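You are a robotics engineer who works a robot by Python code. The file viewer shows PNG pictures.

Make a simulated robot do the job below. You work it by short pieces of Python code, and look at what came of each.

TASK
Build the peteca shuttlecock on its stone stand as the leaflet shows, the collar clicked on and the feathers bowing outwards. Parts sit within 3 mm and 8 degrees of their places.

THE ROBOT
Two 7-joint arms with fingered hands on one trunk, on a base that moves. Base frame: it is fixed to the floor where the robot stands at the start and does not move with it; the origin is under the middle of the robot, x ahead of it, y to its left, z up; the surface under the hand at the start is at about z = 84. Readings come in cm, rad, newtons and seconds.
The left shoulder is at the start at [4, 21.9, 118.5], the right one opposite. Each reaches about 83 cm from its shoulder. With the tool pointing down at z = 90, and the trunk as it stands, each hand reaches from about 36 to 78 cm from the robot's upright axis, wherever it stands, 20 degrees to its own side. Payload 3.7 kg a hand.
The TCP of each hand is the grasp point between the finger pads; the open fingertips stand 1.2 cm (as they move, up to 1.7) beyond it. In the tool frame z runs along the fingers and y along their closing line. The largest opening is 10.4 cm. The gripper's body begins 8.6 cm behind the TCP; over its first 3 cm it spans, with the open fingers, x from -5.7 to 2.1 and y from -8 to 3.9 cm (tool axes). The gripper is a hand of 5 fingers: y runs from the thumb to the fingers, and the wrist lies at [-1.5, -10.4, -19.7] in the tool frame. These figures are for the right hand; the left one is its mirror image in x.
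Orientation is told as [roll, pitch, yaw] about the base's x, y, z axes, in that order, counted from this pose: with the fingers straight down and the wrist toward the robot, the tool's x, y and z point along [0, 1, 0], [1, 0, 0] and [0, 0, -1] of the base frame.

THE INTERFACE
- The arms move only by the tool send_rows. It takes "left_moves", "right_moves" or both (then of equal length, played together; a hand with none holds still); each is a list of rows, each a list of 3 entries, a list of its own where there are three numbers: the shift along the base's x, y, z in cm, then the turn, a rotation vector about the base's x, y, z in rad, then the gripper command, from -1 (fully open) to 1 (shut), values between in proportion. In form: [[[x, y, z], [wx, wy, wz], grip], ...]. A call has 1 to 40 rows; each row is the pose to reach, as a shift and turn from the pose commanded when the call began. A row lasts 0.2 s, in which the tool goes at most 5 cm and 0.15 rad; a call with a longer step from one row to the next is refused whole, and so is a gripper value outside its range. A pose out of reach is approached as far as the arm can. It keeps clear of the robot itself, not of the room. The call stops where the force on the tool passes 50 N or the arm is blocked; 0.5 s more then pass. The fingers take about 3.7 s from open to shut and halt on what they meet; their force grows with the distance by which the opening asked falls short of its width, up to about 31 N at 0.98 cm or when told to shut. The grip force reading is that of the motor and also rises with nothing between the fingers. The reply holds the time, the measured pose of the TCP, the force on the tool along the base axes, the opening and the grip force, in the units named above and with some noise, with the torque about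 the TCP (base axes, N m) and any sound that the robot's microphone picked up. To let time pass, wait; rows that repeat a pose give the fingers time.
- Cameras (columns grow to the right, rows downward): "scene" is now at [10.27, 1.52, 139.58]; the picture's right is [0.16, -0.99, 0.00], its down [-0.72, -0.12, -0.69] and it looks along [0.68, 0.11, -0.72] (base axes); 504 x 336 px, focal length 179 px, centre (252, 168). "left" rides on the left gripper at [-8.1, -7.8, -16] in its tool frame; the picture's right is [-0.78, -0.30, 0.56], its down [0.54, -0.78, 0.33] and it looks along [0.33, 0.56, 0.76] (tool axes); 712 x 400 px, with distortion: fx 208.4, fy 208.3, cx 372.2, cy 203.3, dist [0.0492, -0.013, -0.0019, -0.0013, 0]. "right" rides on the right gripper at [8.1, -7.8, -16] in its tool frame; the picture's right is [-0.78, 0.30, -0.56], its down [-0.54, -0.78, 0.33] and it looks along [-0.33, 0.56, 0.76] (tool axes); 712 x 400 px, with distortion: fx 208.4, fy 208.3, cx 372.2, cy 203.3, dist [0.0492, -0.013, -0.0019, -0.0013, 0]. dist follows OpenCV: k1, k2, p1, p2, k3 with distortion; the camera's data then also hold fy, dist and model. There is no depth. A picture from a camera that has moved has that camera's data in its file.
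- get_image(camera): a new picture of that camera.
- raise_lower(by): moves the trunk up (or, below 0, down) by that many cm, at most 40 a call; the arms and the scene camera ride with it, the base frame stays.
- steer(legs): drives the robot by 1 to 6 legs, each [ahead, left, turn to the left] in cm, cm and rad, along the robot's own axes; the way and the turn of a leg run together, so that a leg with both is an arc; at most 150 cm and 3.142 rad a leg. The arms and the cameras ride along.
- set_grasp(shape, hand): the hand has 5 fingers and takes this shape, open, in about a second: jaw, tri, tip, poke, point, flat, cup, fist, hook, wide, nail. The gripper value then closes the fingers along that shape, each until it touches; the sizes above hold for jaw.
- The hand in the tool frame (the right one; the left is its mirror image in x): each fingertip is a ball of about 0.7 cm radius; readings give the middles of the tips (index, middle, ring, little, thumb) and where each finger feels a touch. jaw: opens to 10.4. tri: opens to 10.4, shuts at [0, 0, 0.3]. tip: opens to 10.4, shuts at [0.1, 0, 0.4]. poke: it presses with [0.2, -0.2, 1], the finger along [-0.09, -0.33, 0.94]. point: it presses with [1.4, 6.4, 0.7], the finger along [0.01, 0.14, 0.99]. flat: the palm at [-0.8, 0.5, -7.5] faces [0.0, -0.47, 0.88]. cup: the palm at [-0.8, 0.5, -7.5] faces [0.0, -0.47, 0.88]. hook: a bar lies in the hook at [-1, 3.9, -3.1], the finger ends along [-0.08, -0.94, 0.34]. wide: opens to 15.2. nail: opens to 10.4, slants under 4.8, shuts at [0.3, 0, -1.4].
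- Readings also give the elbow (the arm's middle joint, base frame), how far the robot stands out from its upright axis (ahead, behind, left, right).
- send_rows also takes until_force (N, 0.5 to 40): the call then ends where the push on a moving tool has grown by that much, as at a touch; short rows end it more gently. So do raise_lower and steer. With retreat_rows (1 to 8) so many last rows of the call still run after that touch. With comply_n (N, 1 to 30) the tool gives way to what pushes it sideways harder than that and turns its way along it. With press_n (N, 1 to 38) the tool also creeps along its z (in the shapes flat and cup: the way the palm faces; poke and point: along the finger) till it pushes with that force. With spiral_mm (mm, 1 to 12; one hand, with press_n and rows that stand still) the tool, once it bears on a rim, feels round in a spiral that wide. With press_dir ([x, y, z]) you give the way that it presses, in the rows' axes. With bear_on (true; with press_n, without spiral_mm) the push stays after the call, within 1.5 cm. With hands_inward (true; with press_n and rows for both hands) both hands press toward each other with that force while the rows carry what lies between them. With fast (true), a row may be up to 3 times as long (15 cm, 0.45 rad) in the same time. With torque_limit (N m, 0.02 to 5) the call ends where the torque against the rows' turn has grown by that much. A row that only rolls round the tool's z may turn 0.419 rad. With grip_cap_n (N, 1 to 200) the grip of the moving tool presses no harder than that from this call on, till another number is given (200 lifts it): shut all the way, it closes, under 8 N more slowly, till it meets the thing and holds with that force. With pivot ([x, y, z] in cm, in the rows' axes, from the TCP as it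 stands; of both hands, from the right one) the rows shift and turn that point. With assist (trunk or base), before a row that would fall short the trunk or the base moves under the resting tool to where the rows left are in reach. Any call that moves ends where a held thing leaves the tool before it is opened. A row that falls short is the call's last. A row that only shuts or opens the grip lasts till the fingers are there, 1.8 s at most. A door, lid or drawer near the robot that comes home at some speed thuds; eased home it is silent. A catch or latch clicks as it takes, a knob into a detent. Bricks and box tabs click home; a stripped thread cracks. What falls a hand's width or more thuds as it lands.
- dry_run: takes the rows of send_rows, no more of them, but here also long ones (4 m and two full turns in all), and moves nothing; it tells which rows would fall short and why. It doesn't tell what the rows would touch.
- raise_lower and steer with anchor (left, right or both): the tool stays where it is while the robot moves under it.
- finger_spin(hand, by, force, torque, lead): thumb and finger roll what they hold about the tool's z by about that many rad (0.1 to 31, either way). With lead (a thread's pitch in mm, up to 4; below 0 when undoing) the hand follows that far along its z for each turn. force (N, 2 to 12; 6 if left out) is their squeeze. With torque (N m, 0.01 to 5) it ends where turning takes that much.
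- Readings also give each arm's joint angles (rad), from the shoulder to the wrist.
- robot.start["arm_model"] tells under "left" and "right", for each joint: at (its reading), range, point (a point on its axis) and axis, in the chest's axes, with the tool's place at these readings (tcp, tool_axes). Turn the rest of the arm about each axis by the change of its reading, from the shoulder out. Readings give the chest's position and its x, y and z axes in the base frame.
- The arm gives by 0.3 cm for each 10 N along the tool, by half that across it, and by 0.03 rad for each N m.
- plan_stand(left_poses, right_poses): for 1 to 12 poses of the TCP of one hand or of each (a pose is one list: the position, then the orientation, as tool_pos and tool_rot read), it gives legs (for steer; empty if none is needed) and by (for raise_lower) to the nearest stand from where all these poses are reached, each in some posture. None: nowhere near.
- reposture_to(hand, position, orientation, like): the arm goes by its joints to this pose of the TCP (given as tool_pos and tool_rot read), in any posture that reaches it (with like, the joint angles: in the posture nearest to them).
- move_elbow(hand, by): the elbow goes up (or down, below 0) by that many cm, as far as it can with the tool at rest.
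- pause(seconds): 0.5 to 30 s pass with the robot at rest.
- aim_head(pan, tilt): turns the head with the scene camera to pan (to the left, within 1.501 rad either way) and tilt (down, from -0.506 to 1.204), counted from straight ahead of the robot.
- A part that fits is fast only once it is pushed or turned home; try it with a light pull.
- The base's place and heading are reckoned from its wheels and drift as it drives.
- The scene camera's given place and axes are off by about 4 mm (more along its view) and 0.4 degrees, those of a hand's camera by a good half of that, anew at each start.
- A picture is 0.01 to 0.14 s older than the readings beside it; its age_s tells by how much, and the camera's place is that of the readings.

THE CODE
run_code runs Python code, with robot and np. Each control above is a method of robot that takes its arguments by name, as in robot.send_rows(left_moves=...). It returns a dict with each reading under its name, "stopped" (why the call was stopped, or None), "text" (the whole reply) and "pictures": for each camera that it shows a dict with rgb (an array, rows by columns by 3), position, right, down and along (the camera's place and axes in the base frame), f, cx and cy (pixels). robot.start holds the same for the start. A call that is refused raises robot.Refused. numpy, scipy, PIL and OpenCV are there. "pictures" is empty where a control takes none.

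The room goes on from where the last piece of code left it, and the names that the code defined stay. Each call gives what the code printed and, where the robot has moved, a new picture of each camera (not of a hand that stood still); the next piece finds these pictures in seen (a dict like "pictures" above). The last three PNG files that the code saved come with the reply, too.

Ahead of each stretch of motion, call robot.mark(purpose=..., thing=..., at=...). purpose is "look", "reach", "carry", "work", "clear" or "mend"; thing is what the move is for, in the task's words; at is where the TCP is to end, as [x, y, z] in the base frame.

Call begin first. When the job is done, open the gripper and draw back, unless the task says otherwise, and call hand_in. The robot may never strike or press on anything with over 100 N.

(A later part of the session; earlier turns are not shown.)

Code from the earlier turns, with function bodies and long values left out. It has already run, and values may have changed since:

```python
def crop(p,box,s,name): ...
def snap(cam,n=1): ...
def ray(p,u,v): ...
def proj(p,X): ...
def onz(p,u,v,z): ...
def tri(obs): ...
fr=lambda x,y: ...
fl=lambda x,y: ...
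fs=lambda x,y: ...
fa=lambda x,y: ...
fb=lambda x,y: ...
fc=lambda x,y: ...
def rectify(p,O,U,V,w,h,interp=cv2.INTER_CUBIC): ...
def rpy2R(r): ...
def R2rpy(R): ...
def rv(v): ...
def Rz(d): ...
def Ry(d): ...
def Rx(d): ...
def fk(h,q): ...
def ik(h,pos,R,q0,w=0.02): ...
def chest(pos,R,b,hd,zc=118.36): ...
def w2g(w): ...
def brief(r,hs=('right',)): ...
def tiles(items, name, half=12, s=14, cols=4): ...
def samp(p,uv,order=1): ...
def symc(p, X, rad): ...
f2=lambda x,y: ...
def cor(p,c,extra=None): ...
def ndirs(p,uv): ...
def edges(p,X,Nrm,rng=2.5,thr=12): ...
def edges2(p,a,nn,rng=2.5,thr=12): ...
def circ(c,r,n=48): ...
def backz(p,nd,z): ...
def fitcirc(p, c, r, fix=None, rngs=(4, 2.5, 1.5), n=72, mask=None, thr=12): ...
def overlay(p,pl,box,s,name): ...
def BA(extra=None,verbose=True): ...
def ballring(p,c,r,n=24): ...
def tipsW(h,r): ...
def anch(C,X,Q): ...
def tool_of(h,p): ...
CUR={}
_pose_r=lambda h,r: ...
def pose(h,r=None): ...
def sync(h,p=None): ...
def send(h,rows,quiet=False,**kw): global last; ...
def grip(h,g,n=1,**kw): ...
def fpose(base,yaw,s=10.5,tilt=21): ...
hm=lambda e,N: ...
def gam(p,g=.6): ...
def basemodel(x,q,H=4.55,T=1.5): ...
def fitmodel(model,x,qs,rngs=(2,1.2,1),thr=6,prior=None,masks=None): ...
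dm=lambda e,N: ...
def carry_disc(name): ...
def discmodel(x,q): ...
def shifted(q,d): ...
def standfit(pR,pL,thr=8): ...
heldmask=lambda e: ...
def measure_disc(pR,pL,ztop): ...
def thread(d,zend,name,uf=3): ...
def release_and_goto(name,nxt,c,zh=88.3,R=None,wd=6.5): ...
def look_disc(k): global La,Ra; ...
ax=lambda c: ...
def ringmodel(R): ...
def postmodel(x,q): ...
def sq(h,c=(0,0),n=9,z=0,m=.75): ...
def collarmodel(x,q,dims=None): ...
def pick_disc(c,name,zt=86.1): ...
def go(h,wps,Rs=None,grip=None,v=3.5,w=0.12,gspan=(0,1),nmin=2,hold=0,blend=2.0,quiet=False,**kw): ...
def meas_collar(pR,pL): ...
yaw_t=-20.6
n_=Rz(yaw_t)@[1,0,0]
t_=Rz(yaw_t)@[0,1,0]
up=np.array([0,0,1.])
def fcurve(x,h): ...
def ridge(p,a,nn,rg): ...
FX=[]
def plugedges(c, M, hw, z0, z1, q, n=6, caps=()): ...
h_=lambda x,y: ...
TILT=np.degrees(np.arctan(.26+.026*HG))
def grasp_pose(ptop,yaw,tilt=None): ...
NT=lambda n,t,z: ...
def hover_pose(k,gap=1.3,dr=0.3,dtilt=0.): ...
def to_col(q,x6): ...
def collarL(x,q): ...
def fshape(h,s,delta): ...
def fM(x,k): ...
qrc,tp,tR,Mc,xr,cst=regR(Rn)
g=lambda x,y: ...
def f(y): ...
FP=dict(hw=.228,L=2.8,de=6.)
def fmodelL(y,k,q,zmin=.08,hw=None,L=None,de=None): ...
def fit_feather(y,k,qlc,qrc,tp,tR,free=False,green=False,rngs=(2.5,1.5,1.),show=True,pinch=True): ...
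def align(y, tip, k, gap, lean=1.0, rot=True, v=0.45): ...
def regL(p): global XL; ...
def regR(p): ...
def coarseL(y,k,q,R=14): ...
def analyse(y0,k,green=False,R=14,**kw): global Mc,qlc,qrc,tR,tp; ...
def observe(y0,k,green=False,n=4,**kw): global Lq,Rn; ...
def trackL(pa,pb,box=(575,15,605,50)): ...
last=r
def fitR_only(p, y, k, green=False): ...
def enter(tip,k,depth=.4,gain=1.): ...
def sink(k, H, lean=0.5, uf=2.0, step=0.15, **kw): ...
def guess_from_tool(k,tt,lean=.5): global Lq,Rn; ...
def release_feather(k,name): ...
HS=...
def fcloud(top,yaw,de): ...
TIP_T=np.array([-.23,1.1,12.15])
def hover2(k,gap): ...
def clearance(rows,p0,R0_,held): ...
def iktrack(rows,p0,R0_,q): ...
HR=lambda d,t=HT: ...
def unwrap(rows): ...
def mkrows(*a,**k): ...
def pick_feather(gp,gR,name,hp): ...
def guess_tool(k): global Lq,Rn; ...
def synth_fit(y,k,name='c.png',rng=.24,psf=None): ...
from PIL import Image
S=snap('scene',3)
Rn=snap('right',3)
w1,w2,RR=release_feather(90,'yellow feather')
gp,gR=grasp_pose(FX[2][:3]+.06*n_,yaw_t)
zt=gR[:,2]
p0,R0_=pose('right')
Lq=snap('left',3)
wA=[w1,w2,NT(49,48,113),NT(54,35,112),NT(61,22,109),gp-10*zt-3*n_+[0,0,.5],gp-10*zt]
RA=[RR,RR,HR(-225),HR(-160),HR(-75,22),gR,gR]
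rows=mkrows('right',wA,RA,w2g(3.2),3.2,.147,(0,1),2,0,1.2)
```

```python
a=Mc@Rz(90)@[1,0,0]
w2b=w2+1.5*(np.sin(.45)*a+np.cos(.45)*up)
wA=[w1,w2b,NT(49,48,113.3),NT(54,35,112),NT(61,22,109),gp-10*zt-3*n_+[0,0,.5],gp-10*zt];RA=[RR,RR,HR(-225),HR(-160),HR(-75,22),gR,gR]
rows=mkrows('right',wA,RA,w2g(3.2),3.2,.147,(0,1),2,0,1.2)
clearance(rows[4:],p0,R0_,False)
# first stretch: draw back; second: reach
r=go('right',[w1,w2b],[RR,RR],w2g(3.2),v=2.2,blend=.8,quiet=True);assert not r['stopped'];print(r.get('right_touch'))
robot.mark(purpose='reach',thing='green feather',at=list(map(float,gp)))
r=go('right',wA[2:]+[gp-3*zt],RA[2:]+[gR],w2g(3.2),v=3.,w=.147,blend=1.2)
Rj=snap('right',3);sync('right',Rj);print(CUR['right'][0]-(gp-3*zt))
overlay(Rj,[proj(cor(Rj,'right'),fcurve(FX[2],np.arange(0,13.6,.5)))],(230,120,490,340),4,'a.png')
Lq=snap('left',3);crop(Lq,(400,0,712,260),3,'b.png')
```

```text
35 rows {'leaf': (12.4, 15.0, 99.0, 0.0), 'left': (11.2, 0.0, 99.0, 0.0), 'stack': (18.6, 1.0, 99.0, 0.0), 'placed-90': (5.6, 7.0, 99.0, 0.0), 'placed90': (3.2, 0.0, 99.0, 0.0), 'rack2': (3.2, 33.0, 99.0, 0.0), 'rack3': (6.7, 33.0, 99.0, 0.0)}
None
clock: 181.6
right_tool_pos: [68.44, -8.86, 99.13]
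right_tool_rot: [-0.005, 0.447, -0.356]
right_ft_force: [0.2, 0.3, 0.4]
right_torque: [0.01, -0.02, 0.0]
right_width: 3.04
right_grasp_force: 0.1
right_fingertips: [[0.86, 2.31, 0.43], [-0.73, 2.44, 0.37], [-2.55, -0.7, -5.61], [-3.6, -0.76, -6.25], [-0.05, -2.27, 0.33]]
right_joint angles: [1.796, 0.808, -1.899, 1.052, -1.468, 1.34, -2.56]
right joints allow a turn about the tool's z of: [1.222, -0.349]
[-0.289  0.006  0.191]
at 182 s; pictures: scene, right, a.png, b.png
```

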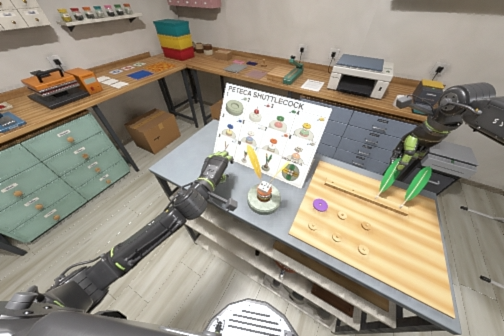

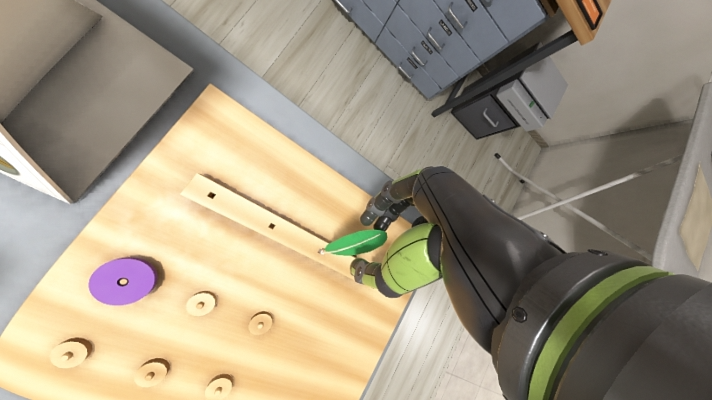

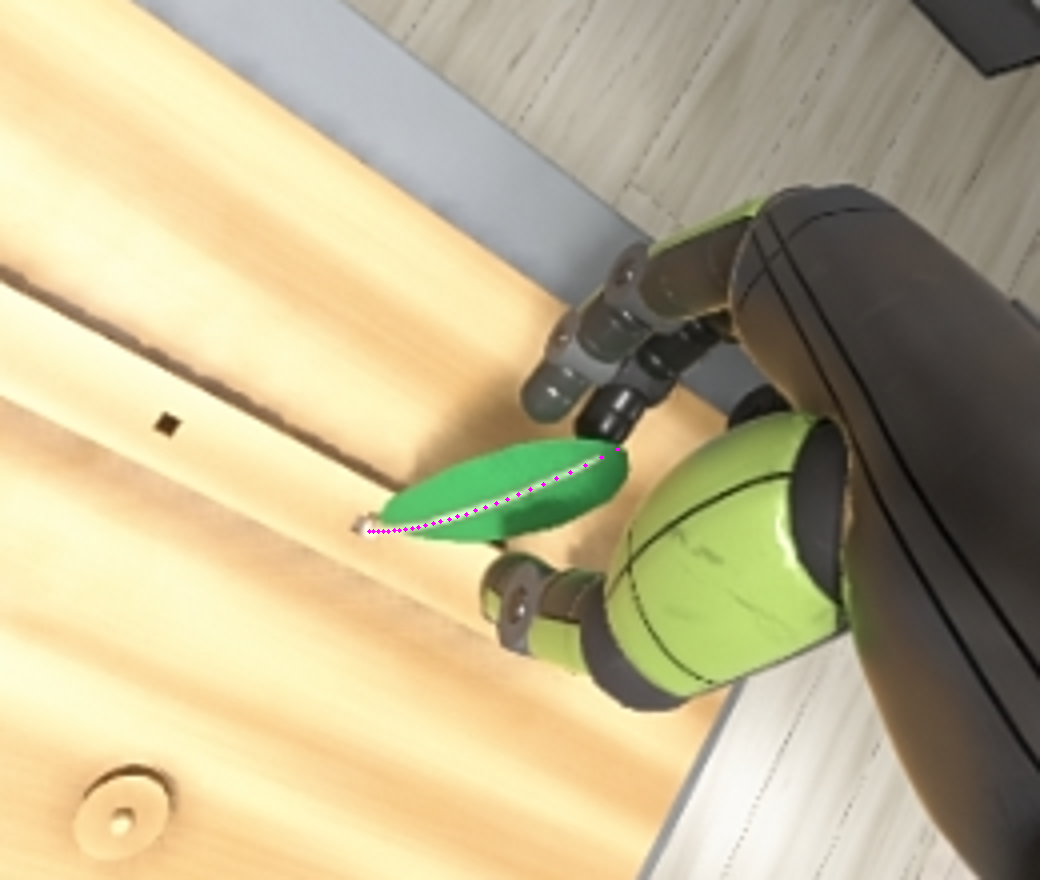

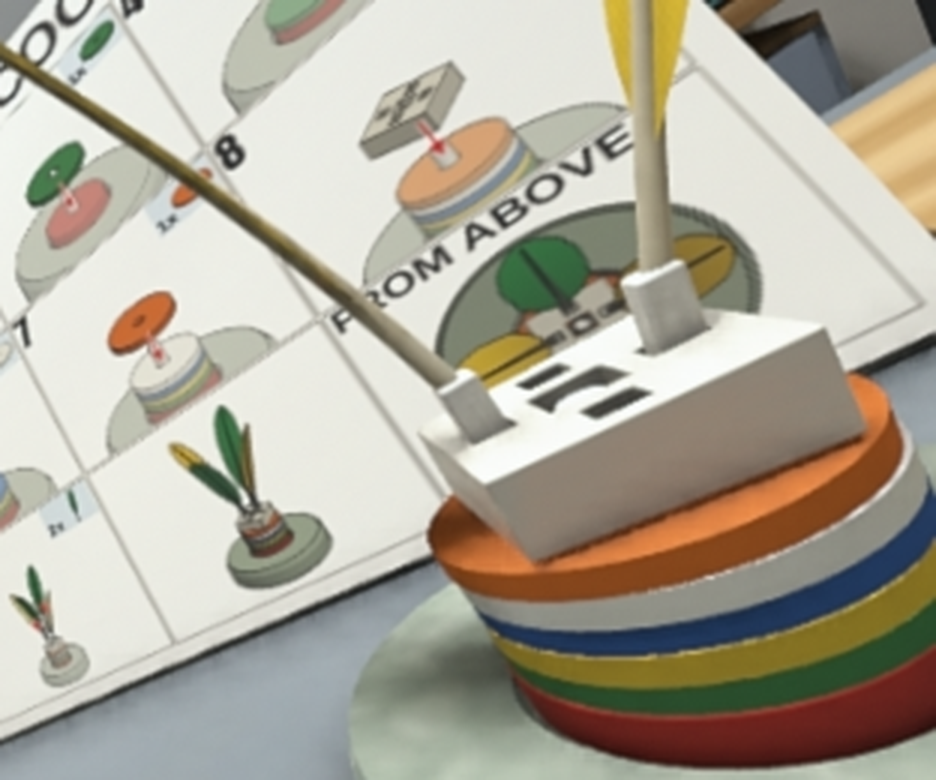

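```python
k=0;FP['de']=5.55;inrack=[3]
hp,hR=hover2(k,.9);print(hp,hp@n_,hp@t_)
wB=[NT(60,27,104.5),NT(53,42,106.5),NT(50.3,49.8,106.3),hp+[0,0,.6],hp];RB=[HR(0,22),hR,hR,hR,hR]
sv=CUR['right'];CUR['right']=(gp+[0,0,3],gR)
rows=mkrows('right',wB,RB,1.,3,.14,(0,1),2,0,1.2)
clearance(rows,gp+[0,0,3],gR,True)
iktrack(rows,gp+[0,0,3],gR,np.array(last['right_joint angles']))
CUR['right']=sv
print(hp+hR@TIP_T)
```

```text
[ 62.042  30.777 105.259] 47.24668611709955 50.6384219457917
16 rows {'leaf': (5.0, 8.0, 7.8, 8.0), 'left': (13.5, 15.0, 12.6, 15.0), 'stack': (11.6, 15.0, 1.6, 14.0), 'placed-90': (3.9, 15.0, 1.6, 15.0), 'placed90': (3.5, 15.0, 1.6, 15.0), 'rack3': (2.9, 0.0, 5.3, 0.0)}
0 [ 1.816  0.825 -1.909  1.134 -1.477  1.342 -2.491] 0.0 [ 26.145 -44.122   4.965]
6 [ 1.88   0.673 -1.78   1.457 -1.585  1.467 -2.009] 0.0 [ 28.665 -40.362   7.565]
12 [ 1.853  0.256 -1.686  1.349 -1.629  1.551 -1.694] 0.0 [ 33.778 -28.214   8.542]
15 [ 1.87   0.159 -1.722  1.377 -1.597  1.53  -1.573] 0.0 [ 34.073 -25.195   9.112]
[59.49  31.512 93.35 ]
at 182 s; pictures: none, as the robot has not moved
```

```python
pick_feather(gp,gR,'green feather',hp)
r=go('right',wB,RB,v=2.6,w=.14,blend=1.2);assert not r['stopped']
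y,tip=analyse(guess_tool(k),k,green=True,R=16)
```

```text
[[0.77, -0.04, 0.34], [-0.87, 0.04, 0.4], None, None, [0.01, -0.16, 0.23]] 6.9 [0.11, 0.0, -0.01]
[[0.81, -0.07, 0.35], [-0.94, 0.03, 0.4], None, None, [-0.01, -0.21, 0.31]]
clock: 191.4
right_tool_pos: [62.1, 30.55, 105.03]
right_tool_rot: [-0.003, 0.307, -0.366]
right_ft_force: [0.1, 1.4, -0.3]
right_torque: [0.02, 0.0, 0.0]
right_width: 0.0
right_grasp_force: 7.4
right_fingertips: [[0.98, 0.43, 0.4], [-0.96, 0.44, 0.32], [-2.6, -0.39, -6.53], [-3.64, -0.49, -7.03], [-0.04, -0.89, 0.29]]
right_touch: [[0.86, -0.08, 0.36], [-0.99, 0.04, 0.32], -, -, [0.02, -0.24, 0.32]]
right_joint angles: [1.944, 0.161, -1.826, 1.407, -1.515, 1.452, -1.562]
right joints allow a turn about the tool's z of: [1.047, -1.222]
collar [0.037 0.129 5.617] -20.75587029030012 L [58.68  31.778 92.283] [-21.05   -0.611  -0.704] tcp [ 3.824  0.043 12.521]
coarse [-5.5 -5. ] 22.9
top [ 1.242 -0.126  3.689] tilt/yaw [-0.536  0.419  0.606] dims [0.244 2.73  5.556] sd [0.034 0.01  0.01 ] cost 13.9
tip-socket [ 0.14  -0.152  0.959] pinch in tool [-0.063 -0.171  0.143] tip in tool [-0.181  1.026 11.806]
at 191 s; pictures: scene, right, a.png, b.png
```

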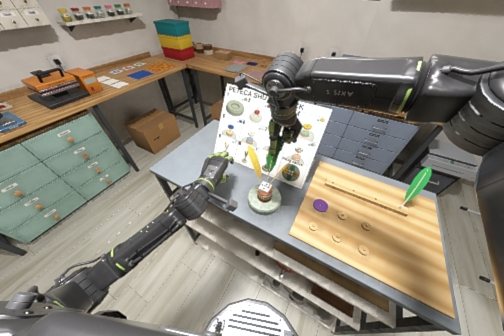

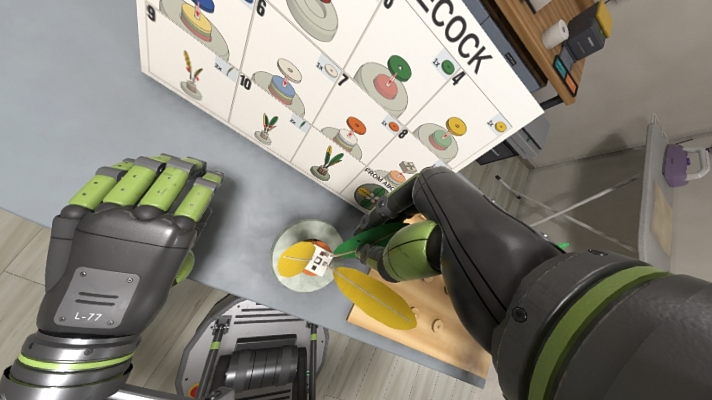

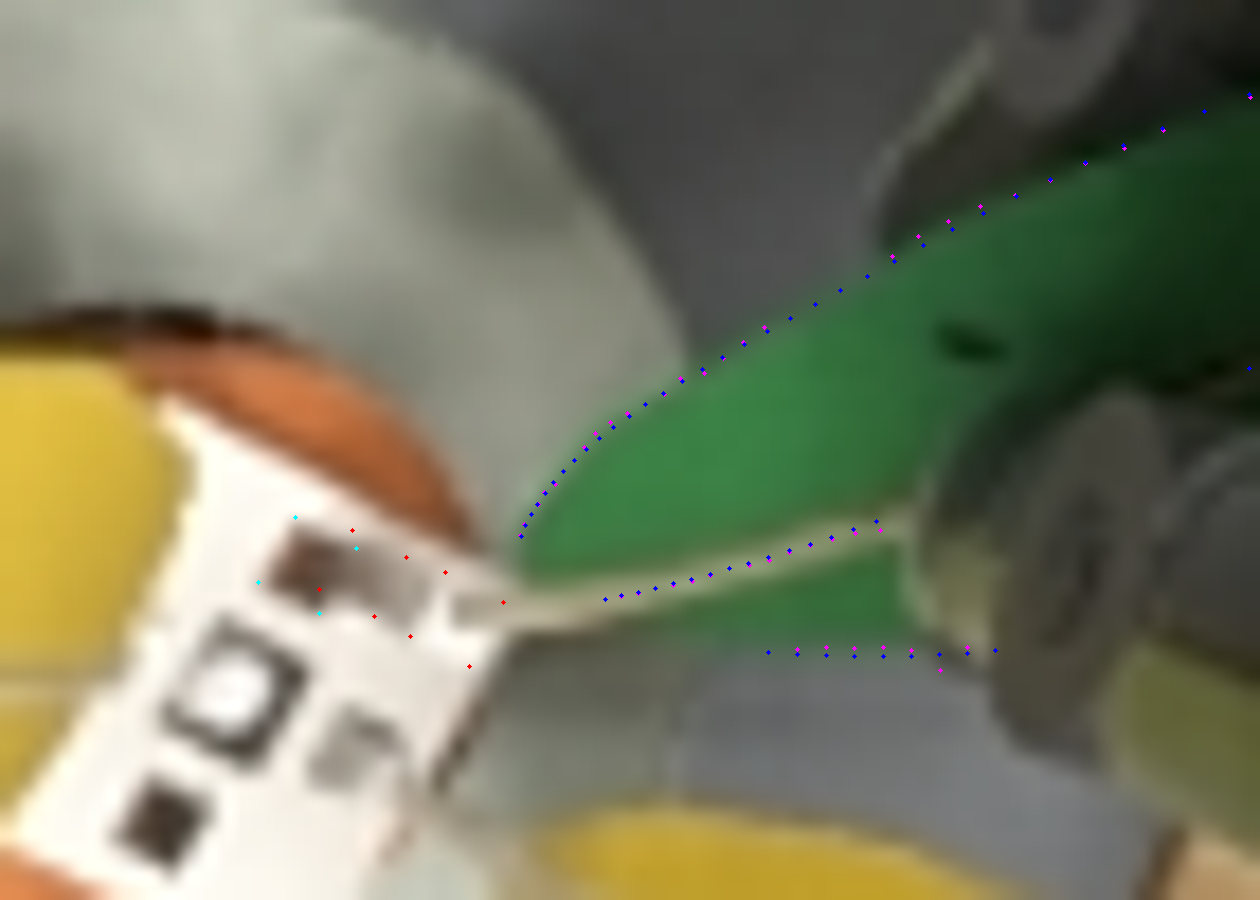

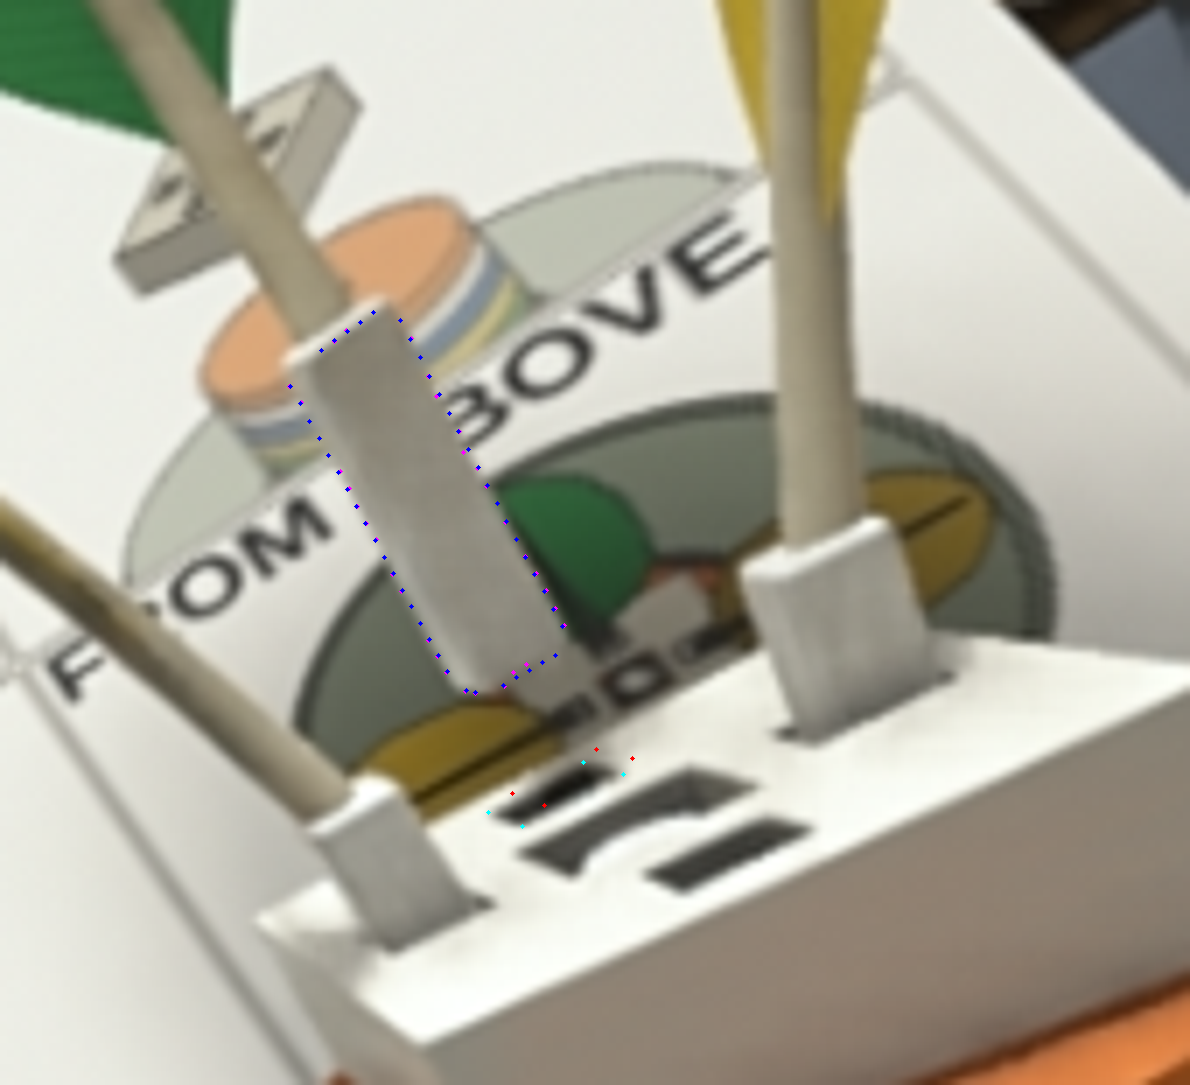

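```python
y1=align(y,tip,k,.22,lean=.5)
y,tip=observe(y1,k,green=True,R=8)
```

```text
collar [-0.018  0.072  5.391] -21.20041044162306 L [58.681 31.772 92.285] [-21.068  -0.624  -0.719] tcp [ 3.719  0.154 11.878]
coarse [-1.5  3. ] 24.9
top [1.086 0.088 2.907] tilt/yaw [0.319 0.91  0.123] dims [0.247 2.731 5.562] sd [0.031 0.009 0.012] cost 10.9
tip-socket [-0.04   0.103  0.176] pinch in tool [-0.112 -0.102  0.287] tip in tool [-0.15   0.984 11.963]
at 193 s; pictures: scene, right, a.png, b.png
```

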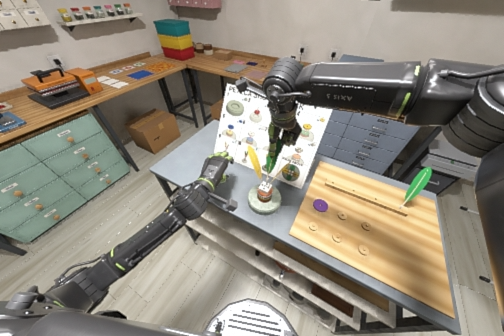

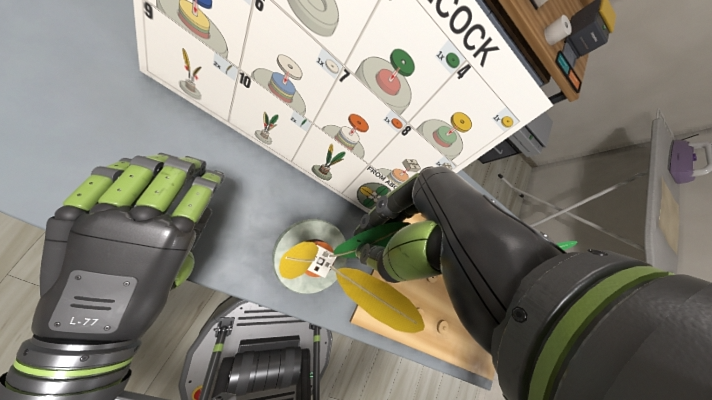

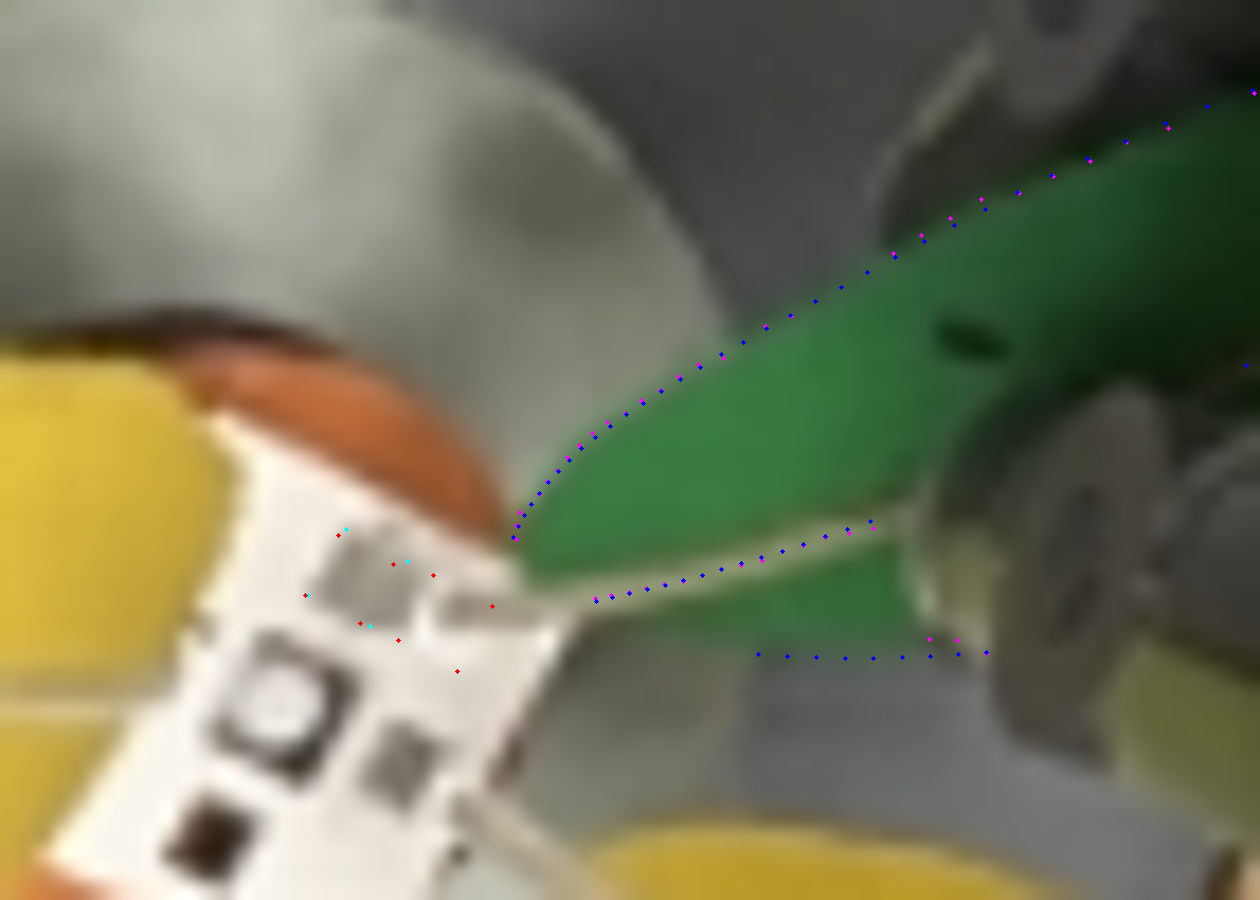

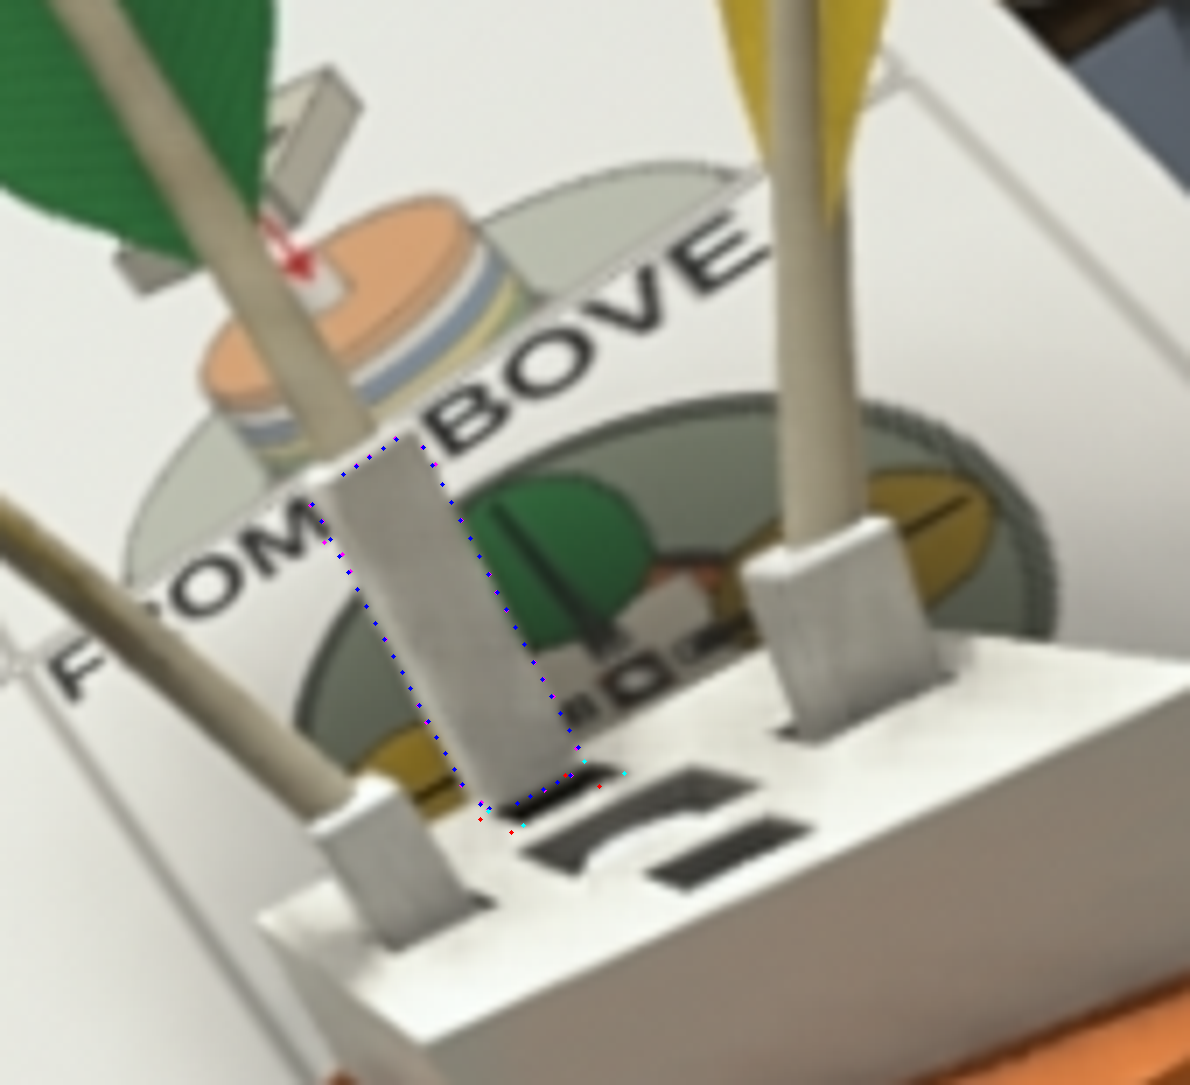

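```python
tip_=tip.copy();tip_[0]+=.015
y1=enter(tip_,k,depth=.28,gain=.95)
y,tip=observe(y1,k,green=True,R=8)
```

```text
[-0.8, -0.2, 0.0] 7.1
collar [0.011 0.087 5.49 ] -20.99711483282275 L [58.688 31.771 92.283] [-21.11   -0.639  -0.712] tcp [ 3.736  0.049 11.472]
coarse [0.5 0. ] 24.4
top [ 1.138 -0.036  2.504] tilt/yaw [0.338 0.681 0.673] dims [0.246 2.73  5.524] sd [0.041 0.011 0.012] cost 10.4
tip-socket [ 0.023 -0.02  -0.226] pinch in tool [-0.112 -0.099  0.274] tip in tool [-0.162  1.021 11.945]
at 194 s; pictures: scene, right, a.png, b.png
```

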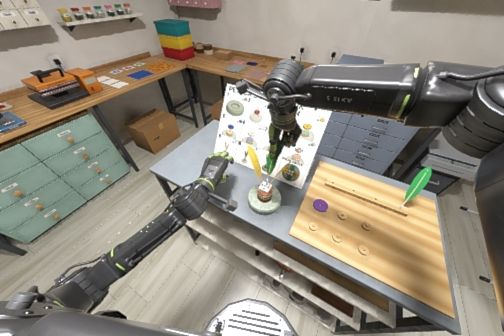

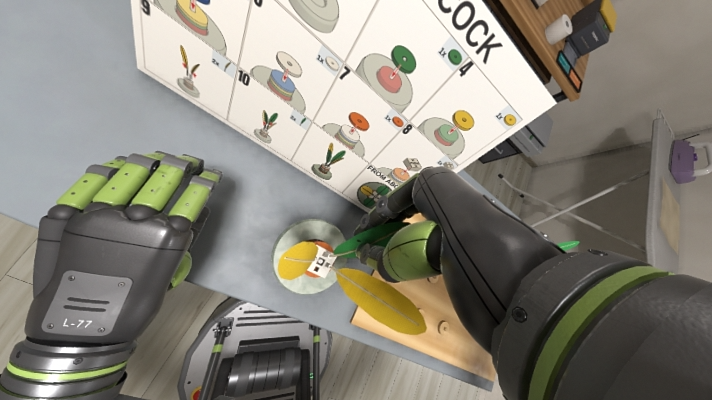

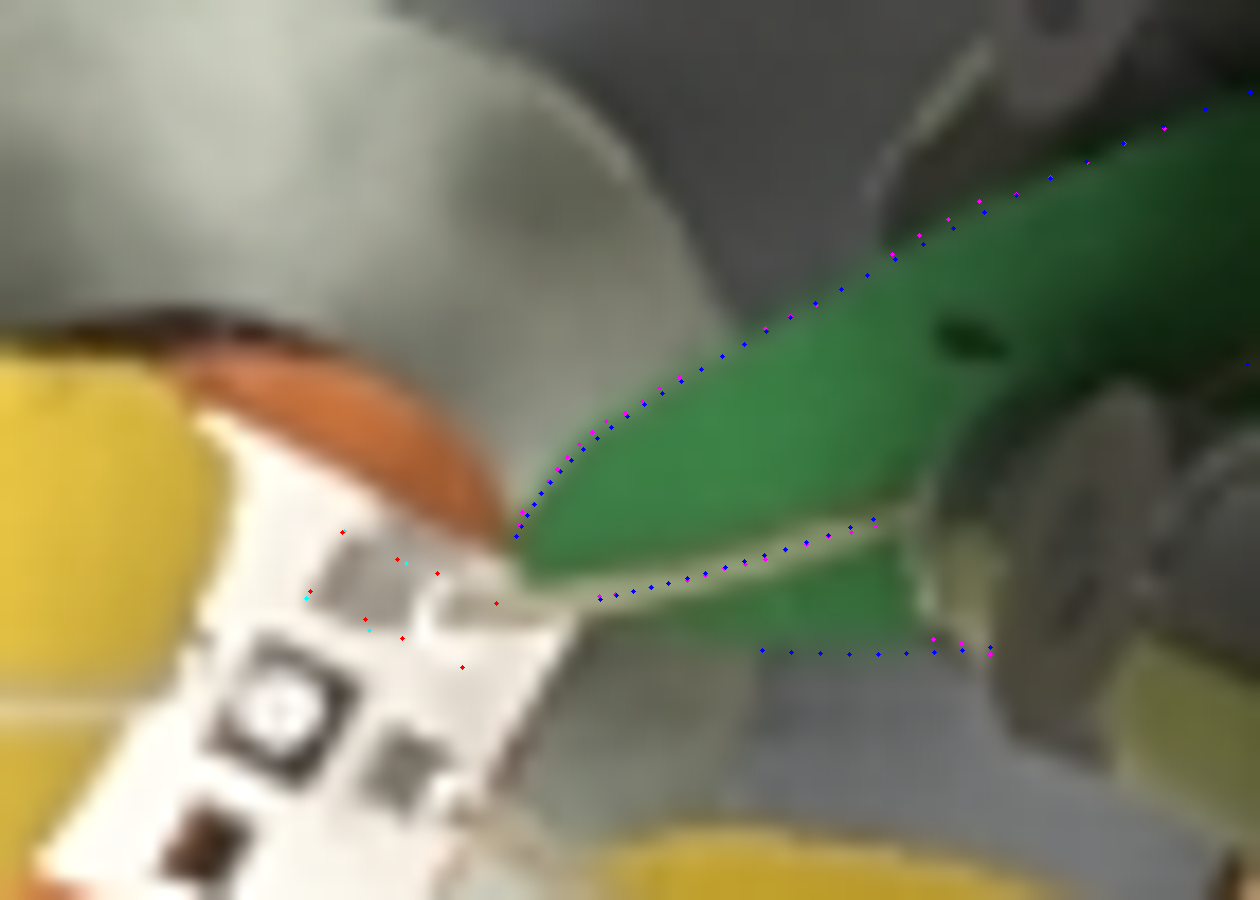

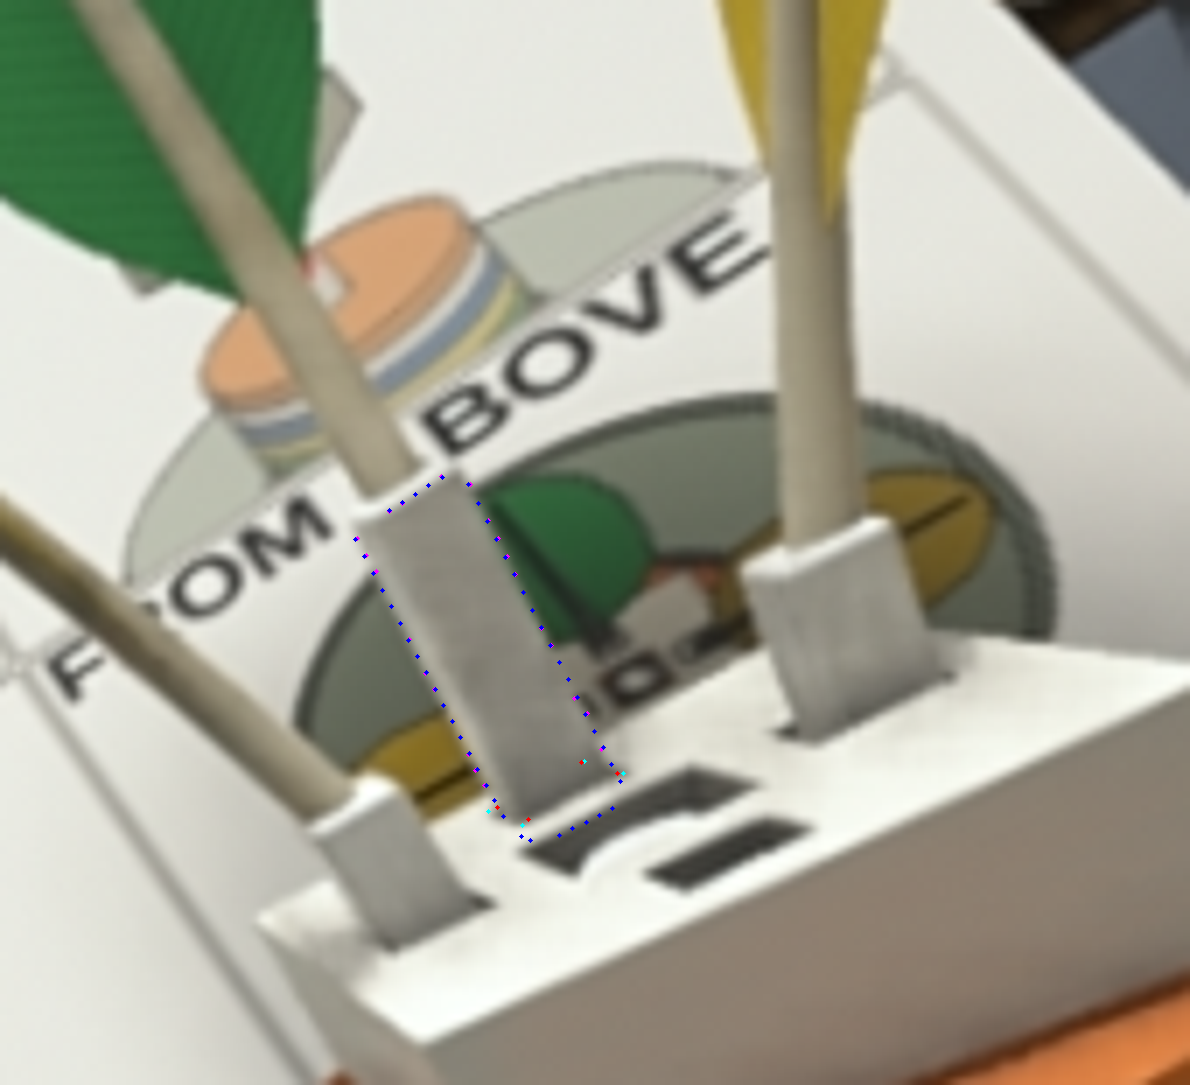

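```python
tt=tR.T@(tip-tp)
robot.mark(purpose='work',thing='green feather',at=list(map(float,pose('right')[0]-[0,0,1.4])))
r=sink(k,1.55,lean=.8)
y,tip=analyse(guess_from_tool(k,tt),k,green=True,R=10)
```

```text
lateral [0.022 0.056 0.   ]
clock: 197.3
right_tool_pos: [62.03, 30.67, 102.56]
right_tool_rot: [0.007, 0.306, -0.373]
right_ft_force: [0.3, 0.1, 1.4]
right_torque: [0.01, -0.01, 0.0]
right_width: 0.0
right_grasp_force: 6.8
right_fingertips: [[0.94, 0.58, 0.38], [-0.96, 0.44, 0.32], [-2.6, -0.39, -6.53], [-3.64, -0.49, -7.03], [-0.04, -0.89, 0.29]]
right_touch: [[0.95, -0.07, 0.34], [-0.94, -0.05, 0.27], -, -, [0.01, -0.31, 0.3]]
right_joint angles: [1.906, 0.168, -1.848, 1.436, -1.555, 1.408, -1.518]
right joints allow a turn about the tool's z of: [1.222, -1.222]
stopped in row 11 (right hand): the force on the tool changed by as much as was asked; the commanded pose now lies on the row's line, as far along as the tool got
collar [-0.011  0.065  5.444] -20.999167358949173 L [58.677 31.768 92.287] [-21.083  -0.655  -0.729] tcp [ 3.845  0.072 10.044]
coarse [-1.5 -1.5] 24.0
top [ 1.169 -0.003  1.191] tilt/yaw [-0.103  0.808  1.116] dims [0.241 2.73  5.546] sd [0.048 0.013 0.017] cost 4.5
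tip-socket [ 0.048 -0.008 -1.538] pinch in tool [-0.018 -0.192  0.188] tip in tool [-0.196  0.922 11.859]
at 197 s; pictures: scene, right, a.png, b.png
```

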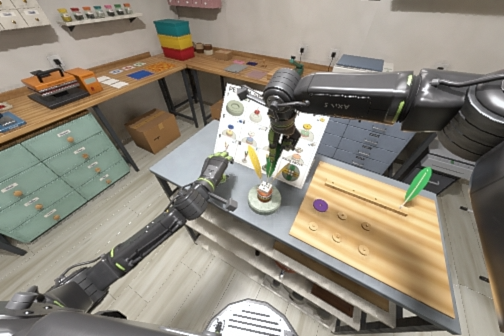

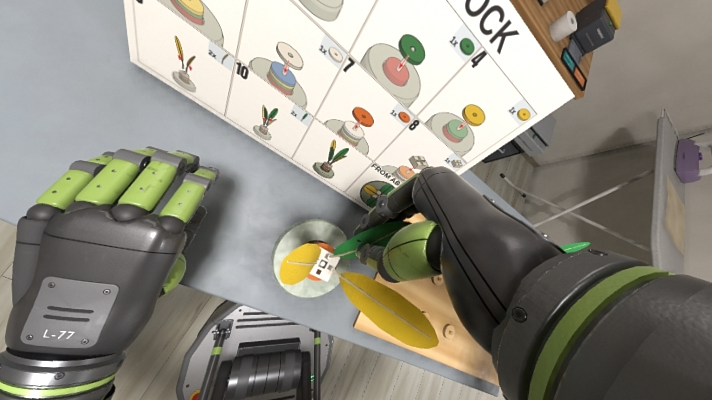

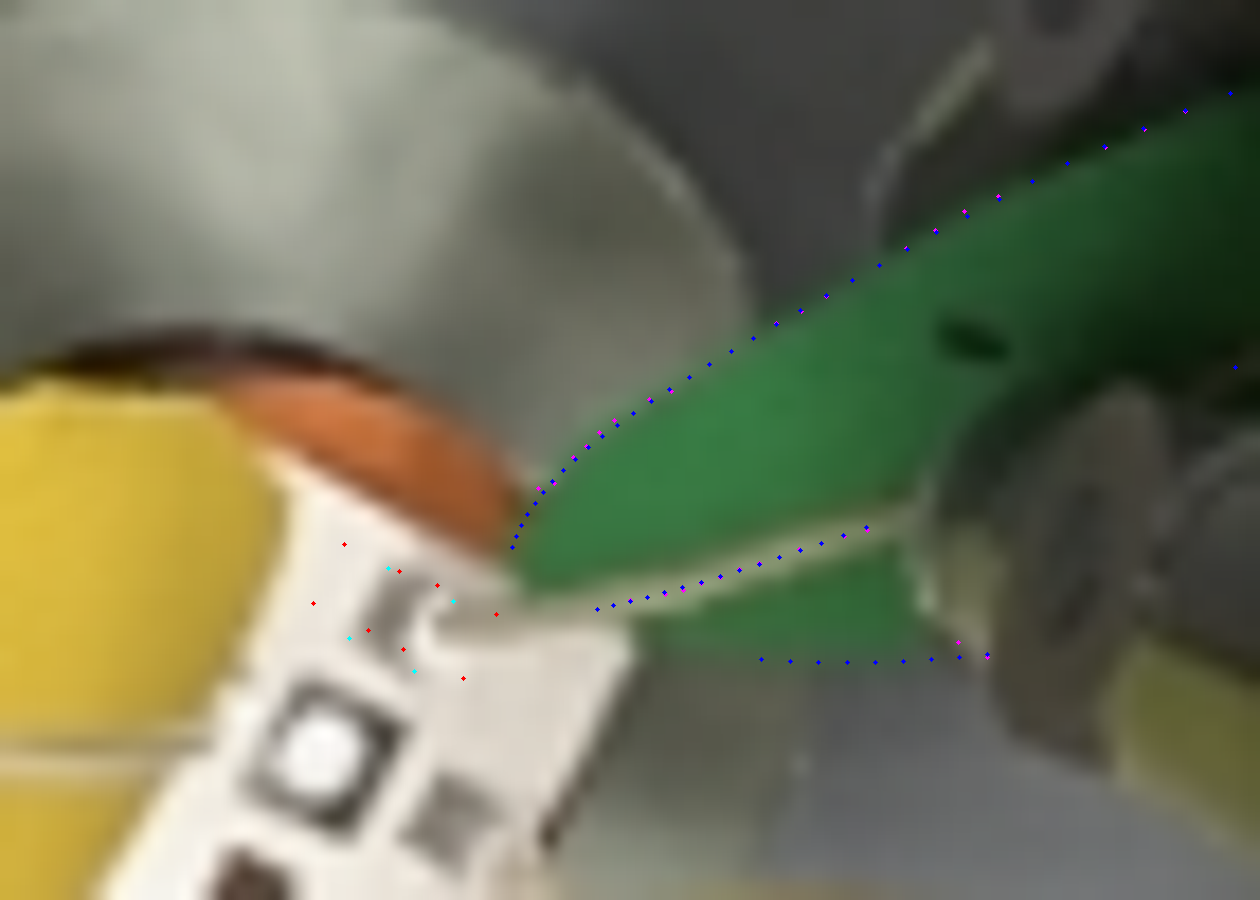

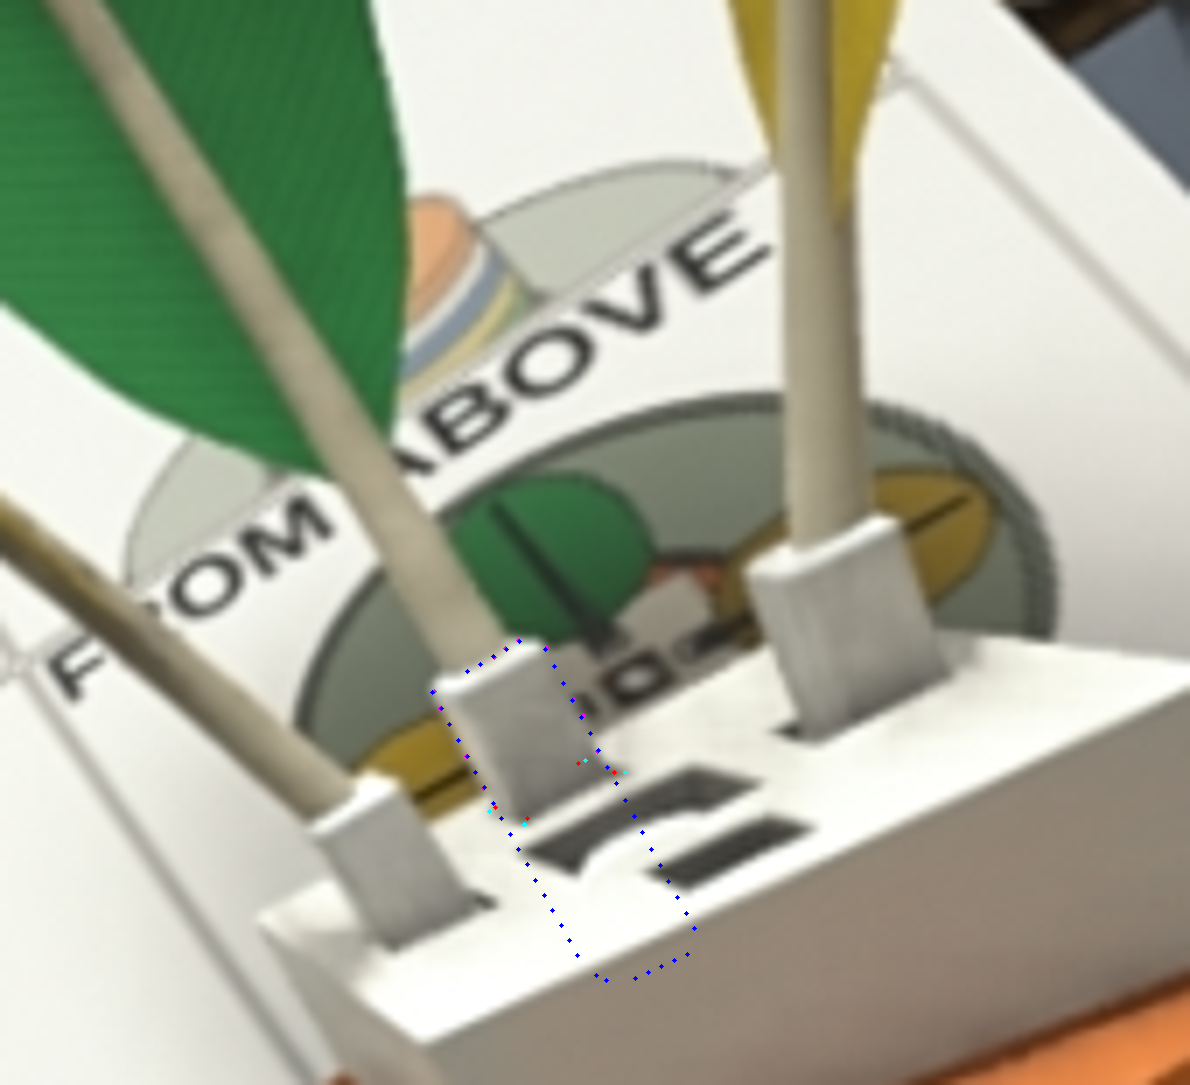

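```python
w1,w2,RR=release_feather(0,'green feather')
placed=[-90,90,0]
gp,gR=grasp_pose(FX[3][:3]+.06*n_,yaw_t);zt=gR[:,2]
p0,R0_=pose('right');a=Mc@Rz(0)@[1,0,0]
w2b=w2+1.2*(np.sin(.45)*a+np.cos(.45)*up)
wA=[w1,w2b,NT(57,36,112),gp-10*zt-3*n_+[0,0,1.0]+2*t_,gp-10*zt,gp-3*zt];RA=[RR,RR,HR(0,20),gR,gR,gR]
rows=mkrows('right',wA+[gp],RA+[gR],w2g(3.2),3,.14,(0,1),2,0,1.2)
clearance(rows[3:],p0,R0_,False)
print(robot.dry_run(right_moves=rows)['text'])
iktrack(rows,p0,R0_,np.array(last['right_joint angles']))
print([j['range'] for j in robot.start['arm_model']['right']['joints']] if 'joints' in robot.start['arm_model']['right'] else robot.start['arm_model']['right'].keys())
Lq=snap('left',3);crop(Lq,(400,0,712,260),3,'b.png')
```

```text
3.25 None
22 rows {'leaf': (6.8, 5.0, 99.0, 0.0), 'left': (17.5, 0.0, 99.0, 0.0), 'stack': (17.3, 0.0, 99.0, 0.0), 'placed-90': (8.2, 0.0, 99.0, 0.0), 'placed90': (8.0, 0.0, 99.0, 0.0), 'placed0': (1.9, 0.0, 99.0, 0.0), 'rack3': (-0.2, 18.0, 99.0, 0.0)}
every row is in reach
right fingertips at the last pose, as now bent (base frame): [[66.9, -15.2, 95.0], [66.3, -16.9, 95.1], [65.6, -18.4, 101.7], [65.3, -19.4, 102.3], [62.6, -14.7, 97.1]]
0 [ 1.9    0.154 -1.836  1.378 -1.547  1.424 -1.563] 0.0 [ 33.859 -25.084   9.832]
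6 [ 1.97   0.328 -1.734  1.258 -1.505  1.565 -1.871] 0.0 [ 32.132 -30.463  11.688]
12 [ 1.957  0.694 -1.769  1.312 -1.514  1.549 -2.188] 0.0 [ 27.637 -40.904   9.346]
18 [ 1.877  0.85  -1.791  0.972 -1.504  1.516 -2.675] 0.0 [ 25.249 -44.646   6.377]
24 [ 1.701  0.969 -1.807  1.087 -1.538  1.318 -2.662] 0.0 [ 23.213 -47.151   2.101]
dict_keys(['at', 'range', 'point', 'axis', 'slides', 'tcp', 'tool_axes'])
at 199 s; pictures: scene, right, b.png
```

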